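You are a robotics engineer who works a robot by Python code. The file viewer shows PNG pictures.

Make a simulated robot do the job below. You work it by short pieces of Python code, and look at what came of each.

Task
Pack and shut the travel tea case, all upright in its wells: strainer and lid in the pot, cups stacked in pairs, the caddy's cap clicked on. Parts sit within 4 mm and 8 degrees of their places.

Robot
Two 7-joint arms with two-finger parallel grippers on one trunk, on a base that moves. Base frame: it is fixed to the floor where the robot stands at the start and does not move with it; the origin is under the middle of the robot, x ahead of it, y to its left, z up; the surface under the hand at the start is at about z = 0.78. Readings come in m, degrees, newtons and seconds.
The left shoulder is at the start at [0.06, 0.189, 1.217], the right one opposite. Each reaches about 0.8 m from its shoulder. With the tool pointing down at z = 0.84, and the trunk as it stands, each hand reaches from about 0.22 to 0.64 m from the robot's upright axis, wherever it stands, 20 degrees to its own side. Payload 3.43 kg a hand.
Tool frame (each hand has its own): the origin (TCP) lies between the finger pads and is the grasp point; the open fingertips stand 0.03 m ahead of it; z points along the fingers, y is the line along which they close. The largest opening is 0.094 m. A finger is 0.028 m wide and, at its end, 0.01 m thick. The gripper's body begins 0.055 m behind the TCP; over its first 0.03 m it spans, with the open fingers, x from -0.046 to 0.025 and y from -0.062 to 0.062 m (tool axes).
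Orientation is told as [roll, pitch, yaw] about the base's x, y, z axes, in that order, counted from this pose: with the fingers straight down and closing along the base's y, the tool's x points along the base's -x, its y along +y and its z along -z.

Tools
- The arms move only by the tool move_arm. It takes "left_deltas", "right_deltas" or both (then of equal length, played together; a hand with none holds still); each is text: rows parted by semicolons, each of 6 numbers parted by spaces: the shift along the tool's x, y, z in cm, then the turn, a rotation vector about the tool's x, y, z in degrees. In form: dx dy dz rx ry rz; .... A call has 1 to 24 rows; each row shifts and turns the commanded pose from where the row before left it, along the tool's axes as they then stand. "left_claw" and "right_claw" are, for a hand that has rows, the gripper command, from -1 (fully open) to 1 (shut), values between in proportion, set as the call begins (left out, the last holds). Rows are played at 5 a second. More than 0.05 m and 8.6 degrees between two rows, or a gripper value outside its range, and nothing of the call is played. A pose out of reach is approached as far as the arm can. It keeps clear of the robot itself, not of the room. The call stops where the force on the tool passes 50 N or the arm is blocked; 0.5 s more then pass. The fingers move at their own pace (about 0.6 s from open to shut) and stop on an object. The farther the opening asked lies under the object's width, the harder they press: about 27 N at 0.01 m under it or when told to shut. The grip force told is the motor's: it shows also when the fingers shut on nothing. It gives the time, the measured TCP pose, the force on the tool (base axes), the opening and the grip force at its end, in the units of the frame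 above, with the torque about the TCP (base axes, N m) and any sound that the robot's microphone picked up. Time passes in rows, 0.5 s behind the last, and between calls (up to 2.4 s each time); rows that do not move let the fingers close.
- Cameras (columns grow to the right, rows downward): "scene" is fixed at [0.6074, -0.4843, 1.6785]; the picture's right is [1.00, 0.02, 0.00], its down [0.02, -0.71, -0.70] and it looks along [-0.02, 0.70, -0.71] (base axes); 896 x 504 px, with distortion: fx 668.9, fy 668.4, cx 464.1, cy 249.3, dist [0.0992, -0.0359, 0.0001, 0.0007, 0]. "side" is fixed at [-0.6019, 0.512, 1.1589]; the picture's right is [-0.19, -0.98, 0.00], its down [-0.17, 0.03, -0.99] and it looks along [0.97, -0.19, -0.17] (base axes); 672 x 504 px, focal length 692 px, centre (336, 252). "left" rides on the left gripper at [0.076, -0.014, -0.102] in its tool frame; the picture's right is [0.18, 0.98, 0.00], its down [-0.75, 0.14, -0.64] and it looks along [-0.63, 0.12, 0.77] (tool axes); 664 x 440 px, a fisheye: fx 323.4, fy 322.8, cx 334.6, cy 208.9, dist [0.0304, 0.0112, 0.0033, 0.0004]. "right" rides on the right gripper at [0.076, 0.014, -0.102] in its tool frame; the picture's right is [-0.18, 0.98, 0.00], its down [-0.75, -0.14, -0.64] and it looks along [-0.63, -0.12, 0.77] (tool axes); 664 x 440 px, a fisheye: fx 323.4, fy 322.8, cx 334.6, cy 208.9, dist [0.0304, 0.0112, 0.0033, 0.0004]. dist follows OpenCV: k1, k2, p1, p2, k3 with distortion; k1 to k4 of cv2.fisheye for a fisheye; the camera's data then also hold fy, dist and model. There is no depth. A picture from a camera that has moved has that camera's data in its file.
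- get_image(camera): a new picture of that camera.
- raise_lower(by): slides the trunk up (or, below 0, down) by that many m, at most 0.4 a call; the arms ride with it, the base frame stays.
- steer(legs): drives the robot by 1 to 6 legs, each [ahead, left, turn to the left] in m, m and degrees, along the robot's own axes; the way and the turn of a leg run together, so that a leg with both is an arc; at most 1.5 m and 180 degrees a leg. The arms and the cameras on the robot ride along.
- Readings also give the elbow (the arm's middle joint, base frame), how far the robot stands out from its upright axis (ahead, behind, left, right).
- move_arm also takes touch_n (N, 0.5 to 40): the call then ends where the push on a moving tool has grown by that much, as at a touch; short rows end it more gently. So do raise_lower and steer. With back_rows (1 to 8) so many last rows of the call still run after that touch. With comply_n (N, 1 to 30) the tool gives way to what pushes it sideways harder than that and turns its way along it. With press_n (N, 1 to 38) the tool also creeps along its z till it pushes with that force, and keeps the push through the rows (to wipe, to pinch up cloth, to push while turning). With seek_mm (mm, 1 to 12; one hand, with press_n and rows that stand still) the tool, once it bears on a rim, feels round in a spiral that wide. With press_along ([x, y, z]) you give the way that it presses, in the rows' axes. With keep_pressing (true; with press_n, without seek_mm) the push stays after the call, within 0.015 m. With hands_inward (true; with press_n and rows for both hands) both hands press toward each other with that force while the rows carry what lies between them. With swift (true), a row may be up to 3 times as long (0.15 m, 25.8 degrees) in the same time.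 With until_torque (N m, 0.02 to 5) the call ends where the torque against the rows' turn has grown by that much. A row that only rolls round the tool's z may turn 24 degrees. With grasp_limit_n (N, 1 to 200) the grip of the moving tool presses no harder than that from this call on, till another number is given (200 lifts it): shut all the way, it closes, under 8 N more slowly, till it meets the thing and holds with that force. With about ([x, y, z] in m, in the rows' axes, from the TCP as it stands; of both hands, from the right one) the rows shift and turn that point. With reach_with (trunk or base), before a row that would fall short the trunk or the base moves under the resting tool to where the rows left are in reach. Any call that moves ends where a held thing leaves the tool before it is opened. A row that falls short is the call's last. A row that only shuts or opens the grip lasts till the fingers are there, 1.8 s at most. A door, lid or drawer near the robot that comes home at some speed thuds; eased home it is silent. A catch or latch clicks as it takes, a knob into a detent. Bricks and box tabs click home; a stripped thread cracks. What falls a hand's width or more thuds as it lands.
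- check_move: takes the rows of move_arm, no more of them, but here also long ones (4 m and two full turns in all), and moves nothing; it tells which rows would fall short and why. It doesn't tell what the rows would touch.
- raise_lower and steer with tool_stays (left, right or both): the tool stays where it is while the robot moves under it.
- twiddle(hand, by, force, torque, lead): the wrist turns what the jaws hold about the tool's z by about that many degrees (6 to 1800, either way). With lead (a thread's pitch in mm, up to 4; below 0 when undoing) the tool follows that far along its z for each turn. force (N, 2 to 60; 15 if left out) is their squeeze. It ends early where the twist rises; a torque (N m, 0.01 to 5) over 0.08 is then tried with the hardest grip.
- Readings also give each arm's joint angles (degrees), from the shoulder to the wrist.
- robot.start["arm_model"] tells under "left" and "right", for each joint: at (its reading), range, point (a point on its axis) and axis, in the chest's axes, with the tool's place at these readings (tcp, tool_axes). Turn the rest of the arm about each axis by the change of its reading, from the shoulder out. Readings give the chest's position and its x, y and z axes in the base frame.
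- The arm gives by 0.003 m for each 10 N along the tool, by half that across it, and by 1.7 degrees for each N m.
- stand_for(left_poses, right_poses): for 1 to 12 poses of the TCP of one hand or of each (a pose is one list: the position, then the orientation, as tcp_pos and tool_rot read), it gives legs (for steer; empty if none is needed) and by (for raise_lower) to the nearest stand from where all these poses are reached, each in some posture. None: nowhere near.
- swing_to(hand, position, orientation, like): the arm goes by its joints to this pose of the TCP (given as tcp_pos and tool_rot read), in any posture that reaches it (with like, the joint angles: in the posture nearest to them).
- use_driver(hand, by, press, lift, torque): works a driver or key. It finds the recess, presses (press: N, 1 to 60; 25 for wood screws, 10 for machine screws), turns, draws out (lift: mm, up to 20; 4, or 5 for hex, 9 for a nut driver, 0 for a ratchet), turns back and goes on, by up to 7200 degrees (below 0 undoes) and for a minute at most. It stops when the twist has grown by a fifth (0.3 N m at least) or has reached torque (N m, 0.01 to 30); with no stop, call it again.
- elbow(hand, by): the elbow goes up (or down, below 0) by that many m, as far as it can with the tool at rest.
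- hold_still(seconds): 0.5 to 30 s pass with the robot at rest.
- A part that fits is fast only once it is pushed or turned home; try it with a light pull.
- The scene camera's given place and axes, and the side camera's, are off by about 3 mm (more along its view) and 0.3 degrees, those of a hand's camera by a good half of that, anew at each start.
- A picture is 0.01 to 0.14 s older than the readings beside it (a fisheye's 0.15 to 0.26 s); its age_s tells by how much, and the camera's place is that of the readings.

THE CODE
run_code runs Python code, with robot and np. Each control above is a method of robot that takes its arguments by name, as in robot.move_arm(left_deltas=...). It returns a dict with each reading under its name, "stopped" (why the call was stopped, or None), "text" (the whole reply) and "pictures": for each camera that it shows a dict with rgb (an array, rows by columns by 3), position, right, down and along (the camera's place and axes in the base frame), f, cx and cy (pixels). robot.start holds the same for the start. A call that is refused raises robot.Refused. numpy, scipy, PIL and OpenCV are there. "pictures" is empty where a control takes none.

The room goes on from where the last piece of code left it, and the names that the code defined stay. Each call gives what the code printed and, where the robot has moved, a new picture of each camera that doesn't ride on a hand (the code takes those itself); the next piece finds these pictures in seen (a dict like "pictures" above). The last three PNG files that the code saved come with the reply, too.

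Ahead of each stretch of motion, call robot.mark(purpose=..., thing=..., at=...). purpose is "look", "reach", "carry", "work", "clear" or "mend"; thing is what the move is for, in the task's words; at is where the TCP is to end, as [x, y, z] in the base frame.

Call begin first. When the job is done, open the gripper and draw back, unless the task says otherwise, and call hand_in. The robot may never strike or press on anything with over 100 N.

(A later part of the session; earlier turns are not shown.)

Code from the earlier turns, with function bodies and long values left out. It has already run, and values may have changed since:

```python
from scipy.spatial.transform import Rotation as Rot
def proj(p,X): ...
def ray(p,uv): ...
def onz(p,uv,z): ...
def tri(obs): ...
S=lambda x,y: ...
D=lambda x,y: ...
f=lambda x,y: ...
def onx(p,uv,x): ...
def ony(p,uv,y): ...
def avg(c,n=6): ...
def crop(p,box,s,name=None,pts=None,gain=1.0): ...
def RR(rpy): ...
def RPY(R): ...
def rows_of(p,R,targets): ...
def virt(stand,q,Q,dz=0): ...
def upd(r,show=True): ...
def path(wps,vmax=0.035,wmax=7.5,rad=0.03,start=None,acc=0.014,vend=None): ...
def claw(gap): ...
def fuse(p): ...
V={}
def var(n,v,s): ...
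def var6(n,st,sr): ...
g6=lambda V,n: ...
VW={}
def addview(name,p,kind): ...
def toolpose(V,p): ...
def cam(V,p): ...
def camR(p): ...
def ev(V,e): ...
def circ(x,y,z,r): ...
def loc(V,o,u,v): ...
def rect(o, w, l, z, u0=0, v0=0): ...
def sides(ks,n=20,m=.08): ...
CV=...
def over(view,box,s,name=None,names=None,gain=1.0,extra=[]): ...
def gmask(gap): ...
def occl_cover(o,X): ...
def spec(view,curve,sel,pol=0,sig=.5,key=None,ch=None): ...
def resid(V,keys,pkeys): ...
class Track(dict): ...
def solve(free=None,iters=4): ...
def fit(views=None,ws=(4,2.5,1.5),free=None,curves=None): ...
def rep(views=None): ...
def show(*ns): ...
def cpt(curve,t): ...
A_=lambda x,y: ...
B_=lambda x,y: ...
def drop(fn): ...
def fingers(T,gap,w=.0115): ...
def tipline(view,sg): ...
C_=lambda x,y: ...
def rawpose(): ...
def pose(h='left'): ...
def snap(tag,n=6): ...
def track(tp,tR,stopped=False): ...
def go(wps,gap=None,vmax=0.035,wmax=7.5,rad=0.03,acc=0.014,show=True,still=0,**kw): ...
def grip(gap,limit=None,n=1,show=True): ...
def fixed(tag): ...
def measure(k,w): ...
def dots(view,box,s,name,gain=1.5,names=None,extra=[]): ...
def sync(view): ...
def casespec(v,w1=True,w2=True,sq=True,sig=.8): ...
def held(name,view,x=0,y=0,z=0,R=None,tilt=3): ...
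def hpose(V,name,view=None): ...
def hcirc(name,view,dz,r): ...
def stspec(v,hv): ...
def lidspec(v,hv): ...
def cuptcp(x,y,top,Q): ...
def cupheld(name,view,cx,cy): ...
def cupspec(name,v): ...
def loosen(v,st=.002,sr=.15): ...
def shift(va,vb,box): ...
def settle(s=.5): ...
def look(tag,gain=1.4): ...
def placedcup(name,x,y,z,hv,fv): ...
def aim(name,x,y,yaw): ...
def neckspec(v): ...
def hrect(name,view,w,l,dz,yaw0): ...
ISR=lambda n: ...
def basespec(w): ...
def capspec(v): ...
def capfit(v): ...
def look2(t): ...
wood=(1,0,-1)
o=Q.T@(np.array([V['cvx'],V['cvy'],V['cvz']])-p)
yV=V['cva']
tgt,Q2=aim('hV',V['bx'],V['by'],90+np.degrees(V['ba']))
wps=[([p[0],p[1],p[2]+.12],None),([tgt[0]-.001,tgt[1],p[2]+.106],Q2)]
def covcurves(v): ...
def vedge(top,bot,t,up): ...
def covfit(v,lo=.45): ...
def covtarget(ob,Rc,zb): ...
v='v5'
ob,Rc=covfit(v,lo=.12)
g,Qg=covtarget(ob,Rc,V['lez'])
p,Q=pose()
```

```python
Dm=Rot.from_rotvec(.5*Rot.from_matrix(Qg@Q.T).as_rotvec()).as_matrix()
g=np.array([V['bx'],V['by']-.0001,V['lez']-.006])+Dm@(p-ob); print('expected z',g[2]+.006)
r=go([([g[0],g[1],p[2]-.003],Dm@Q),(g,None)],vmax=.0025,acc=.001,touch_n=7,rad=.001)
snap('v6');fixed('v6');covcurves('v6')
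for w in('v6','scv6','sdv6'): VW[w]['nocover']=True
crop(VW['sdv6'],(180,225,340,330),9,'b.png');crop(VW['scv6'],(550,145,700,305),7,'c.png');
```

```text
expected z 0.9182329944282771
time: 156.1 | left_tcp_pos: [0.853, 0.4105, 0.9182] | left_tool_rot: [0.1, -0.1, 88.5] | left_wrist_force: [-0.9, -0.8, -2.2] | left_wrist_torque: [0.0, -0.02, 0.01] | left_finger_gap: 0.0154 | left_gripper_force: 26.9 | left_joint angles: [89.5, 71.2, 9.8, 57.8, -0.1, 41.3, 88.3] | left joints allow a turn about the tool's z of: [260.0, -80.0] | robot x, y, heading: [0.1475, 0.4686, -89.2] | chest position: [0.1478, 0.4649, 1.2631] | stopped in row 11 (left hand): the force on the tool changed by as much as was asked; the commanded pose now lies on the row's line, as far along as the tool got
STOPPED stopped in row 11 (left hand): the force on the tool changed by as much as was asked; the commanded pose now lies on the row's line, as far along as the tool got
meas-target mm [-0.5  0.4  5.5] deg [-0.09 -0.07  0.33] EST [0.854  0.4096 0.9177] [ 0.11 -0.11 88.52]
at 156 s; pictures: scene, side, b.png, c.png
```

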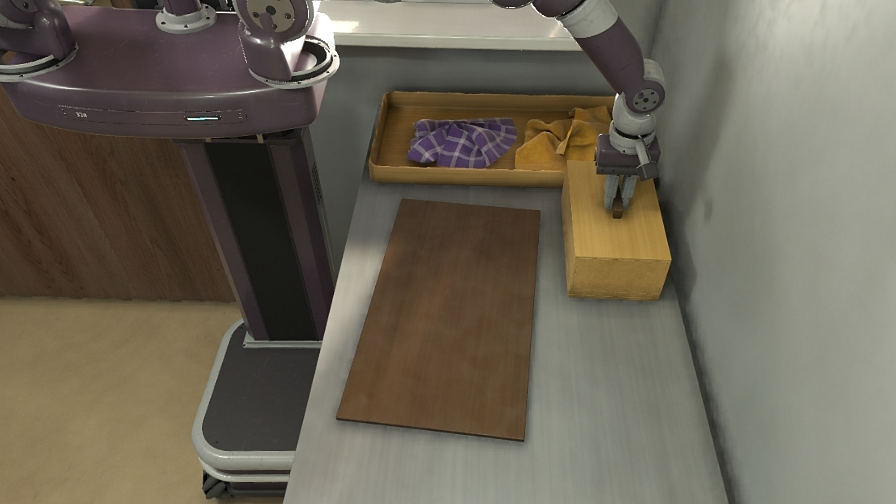

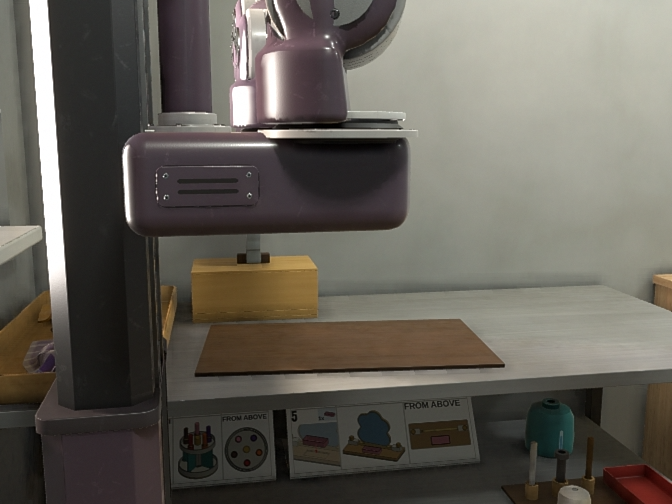

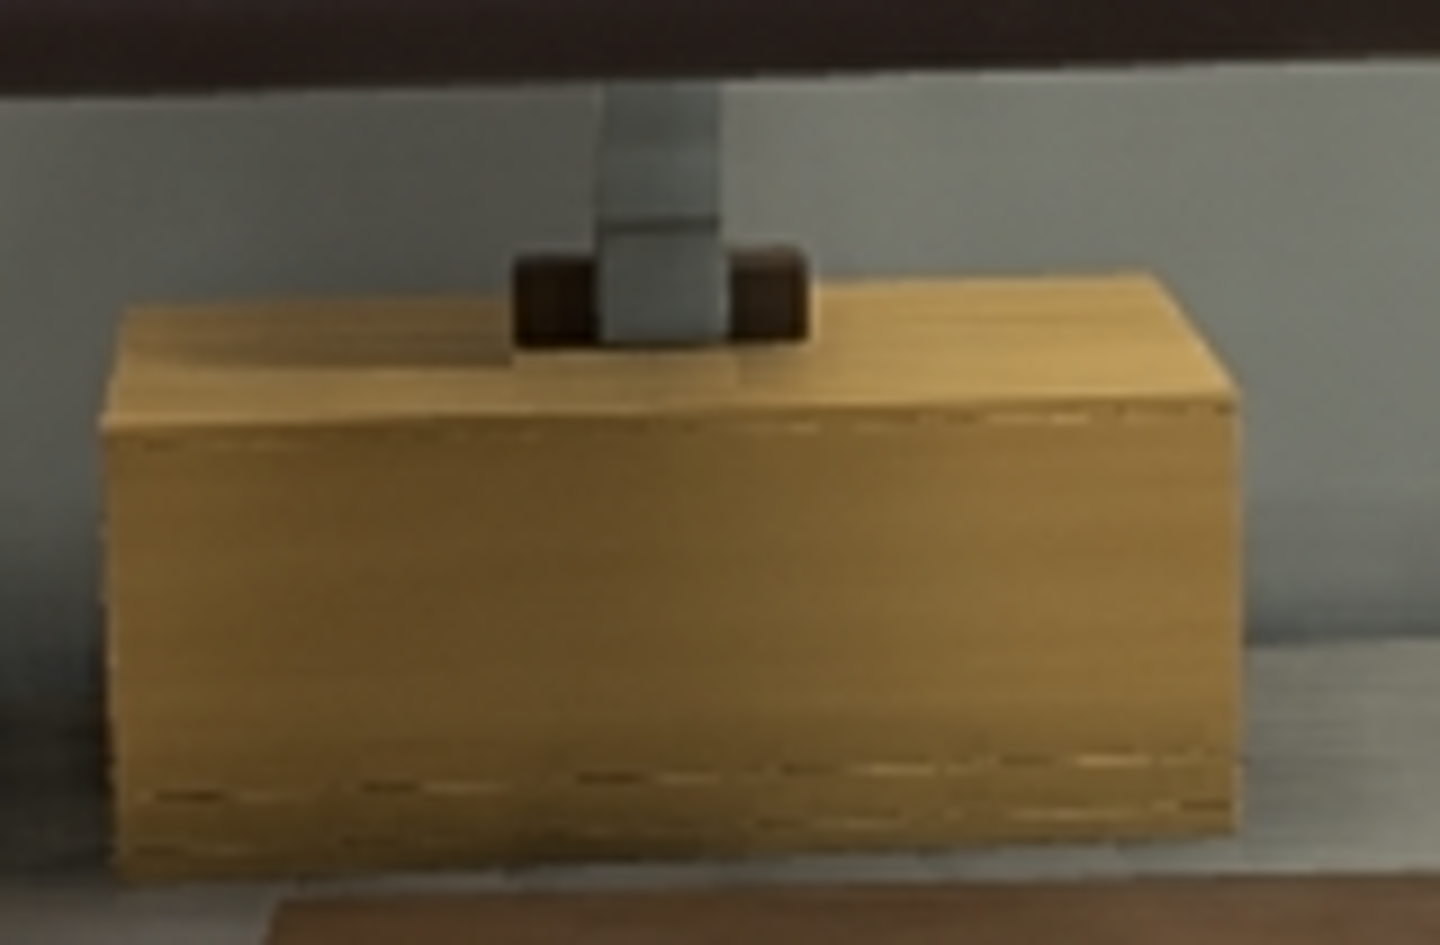

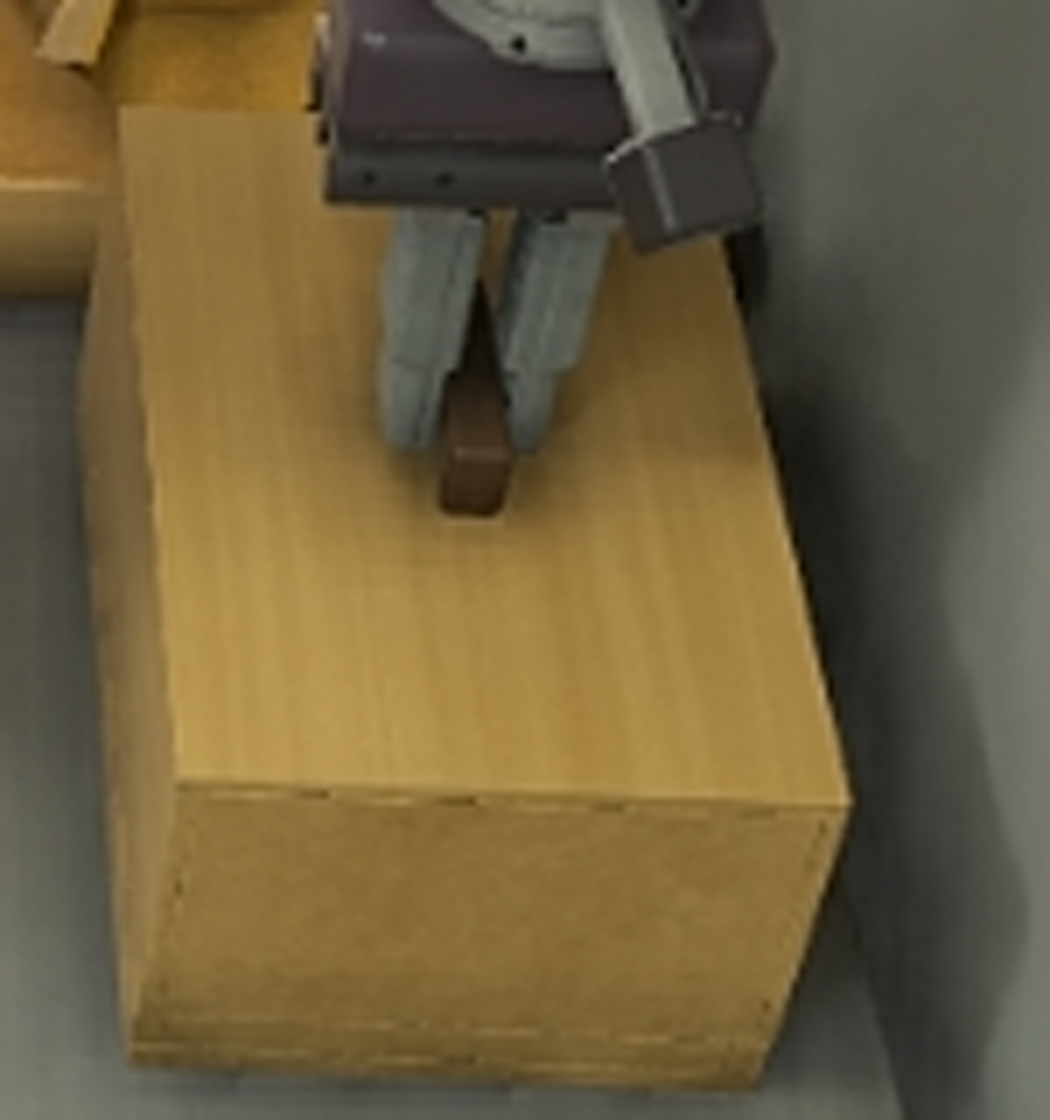

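```python
p,Q=pose()
robot.mark(purpose='clear',thing="case's cover",at=[0.68,0.38,1.05])
grip(0.05)
go([([p[0],p[1],0.99],None),([0.68,0.38,1.05],None)],gap=.094,rad=.035,vmax=.035)
fixed('end');snap('end')
for w in('end','scend','sdend'): VW[w]['nocover']=True
for n,val in dict(fx=V['bx'],fy=V['by'],fa=V['ba'],ftz=V['lez']-V['cvh']).items(): var(n,val,.01)
CV['Rend']=rect('f','cvw','cvl','ftz')
spec('scend','Rend',('s',[0,2,3]),-1,.5);spec('sdend','Rend',('s',[1,2,3]),-1,.5)
fit(views=['scend','sdend'],ws=(2.5,1.5)); rep(['scend','sdend']); show('fx','fy','fa','ftz','bx','by','ba','lez','cvh')
print('base shift px',shift('scv1','scend',(562,294,665,303)),'tray',shift('sc0','scend',(372,160,405,186)),'mat',shift('sc0','scend',(500,430,535,445)))
crop(VW['sdend'],(180,225,340,330),7,'b.png');crop(VW['scend'],(550,145,700,305),5,'c.png');
```

```text
time: 156.7 | left_tcp_pos: [0.8541, 0.41, 0.9175] | left_tool_rot: [0.1, -0.1, 88.5] | left_wrist_force: [-0.2, 0.2, 0.3] | left_mean force: [-0.79, 0.11, -0.26] | left_wrist_torque: [0.01, -0.02, -0.02] | left_finger_gap: 0.0496 | left_gripper_force: 0.1 | left_joint angles: [89.5, 71.5, 9.7, 57.5, -0.2, 41.4, 88.4] | left joints allow a turn about the tool's z of: [260.0, -80.0] | robot x, y, heading: [0.1476, 0.4686, -89.2] | chest position: [0.1481, 0.465, 1.2632]
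meas-target mm [ 0.2 -0.  -1.1] deg [ 0.08  0.05 -0.01] EST [0.8541 0.4096 0.9172] [ 0.14 -0.15 88.51]
time: 159.2 | left_tcp_pos: [0.6786, 0.3799, 1.0514] | left_tool_rot: [0.2, -0.2, 88.5] | left_wrist_force: [-0.7, 0.0, -0.2] | left_wrist_torque: [0.02, 0.01, -0.02] | left_finger_gap: 0.0939 | left_gripper_force: 0.0 | left_joint angles: [84.7, 22.0, 24.9, 108.5, -0.5, 24.8, 93.6] | left joints allow a turn about the tool's z of: [260.0, -80.0] | robot x, y, heading: [0.1475, 0.4686, -89.2] | chest position: [0.1464, 0.4646, 1.2576]
meas-target mm [-1.5  0.4  0.9] deg [0.12 0.04 0.01] EST [0.6792 0.3802 1.0505] [ 0.16 -0.22 88.52]
scend/Rend n48 m-0.03 s0.25; sdend/Rend n48 m0.12 s0.16
fx=853.8(0.3) fy=409.3(0.3) fa=-1.5(0.1) ftz=883.1(0.4) bx=853.7(0.2) by=409.7(0.2) ba=-1.7(0.1) lez=799.5(0.6) cvh=-84.1(0.3)
base shift px (0.828, array([-0.1329,  0.1686], dtype=float32)) tray (0.905, array([0.335 , 0.2026], dtype=float32)) mat (0.97, array([0.1592, 0.0656], dtype=float32))
at 159 s; pictures: scene, side, b.png, c.png
```

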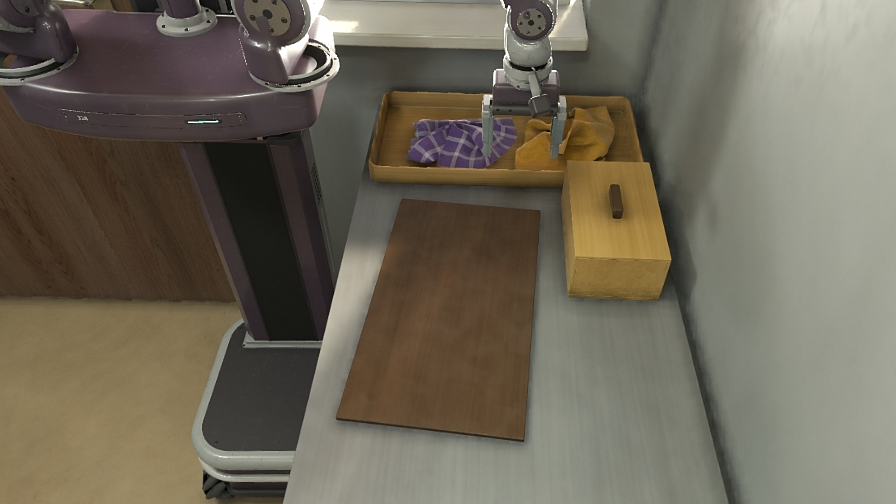

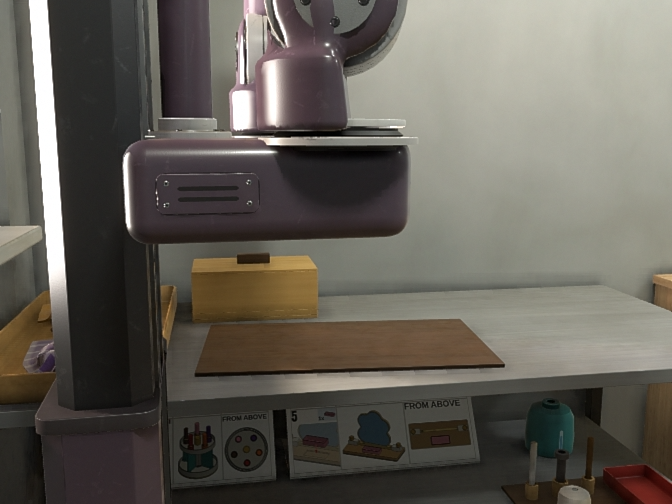

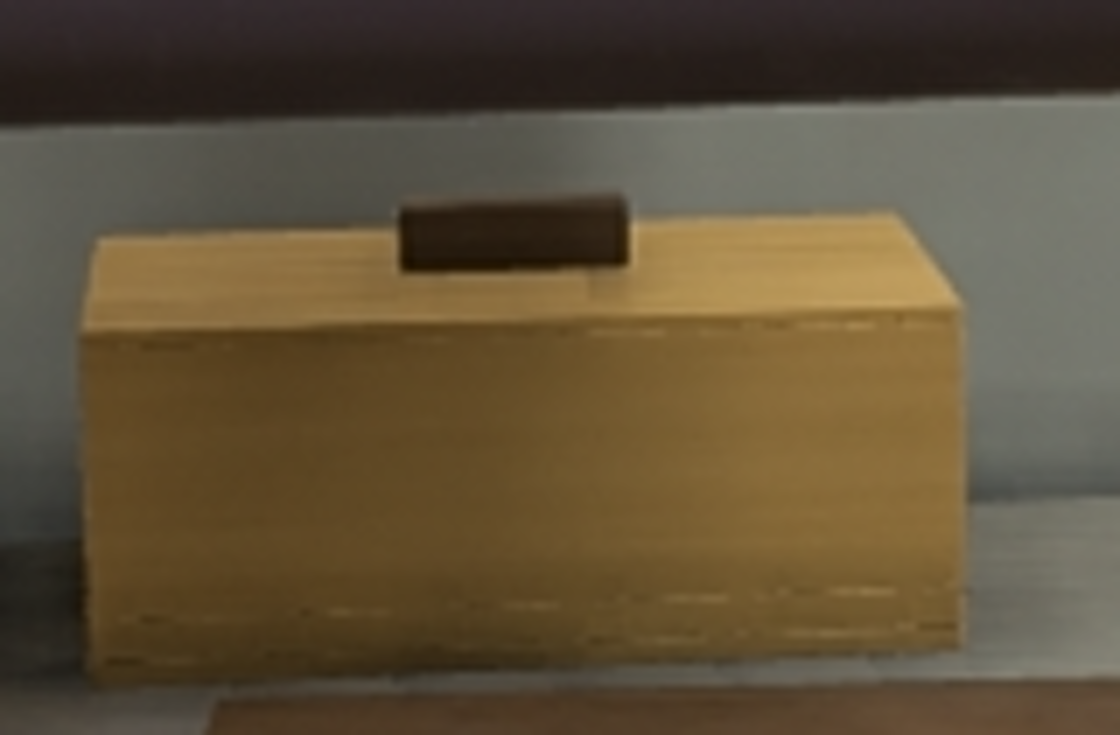

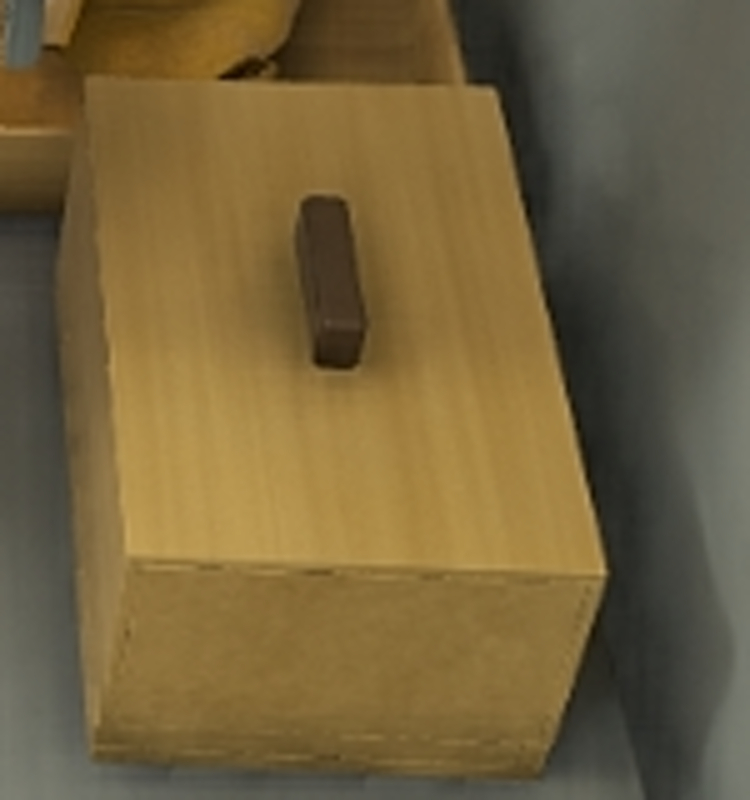

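Request:
hand_in()

```text
Handed in.
```

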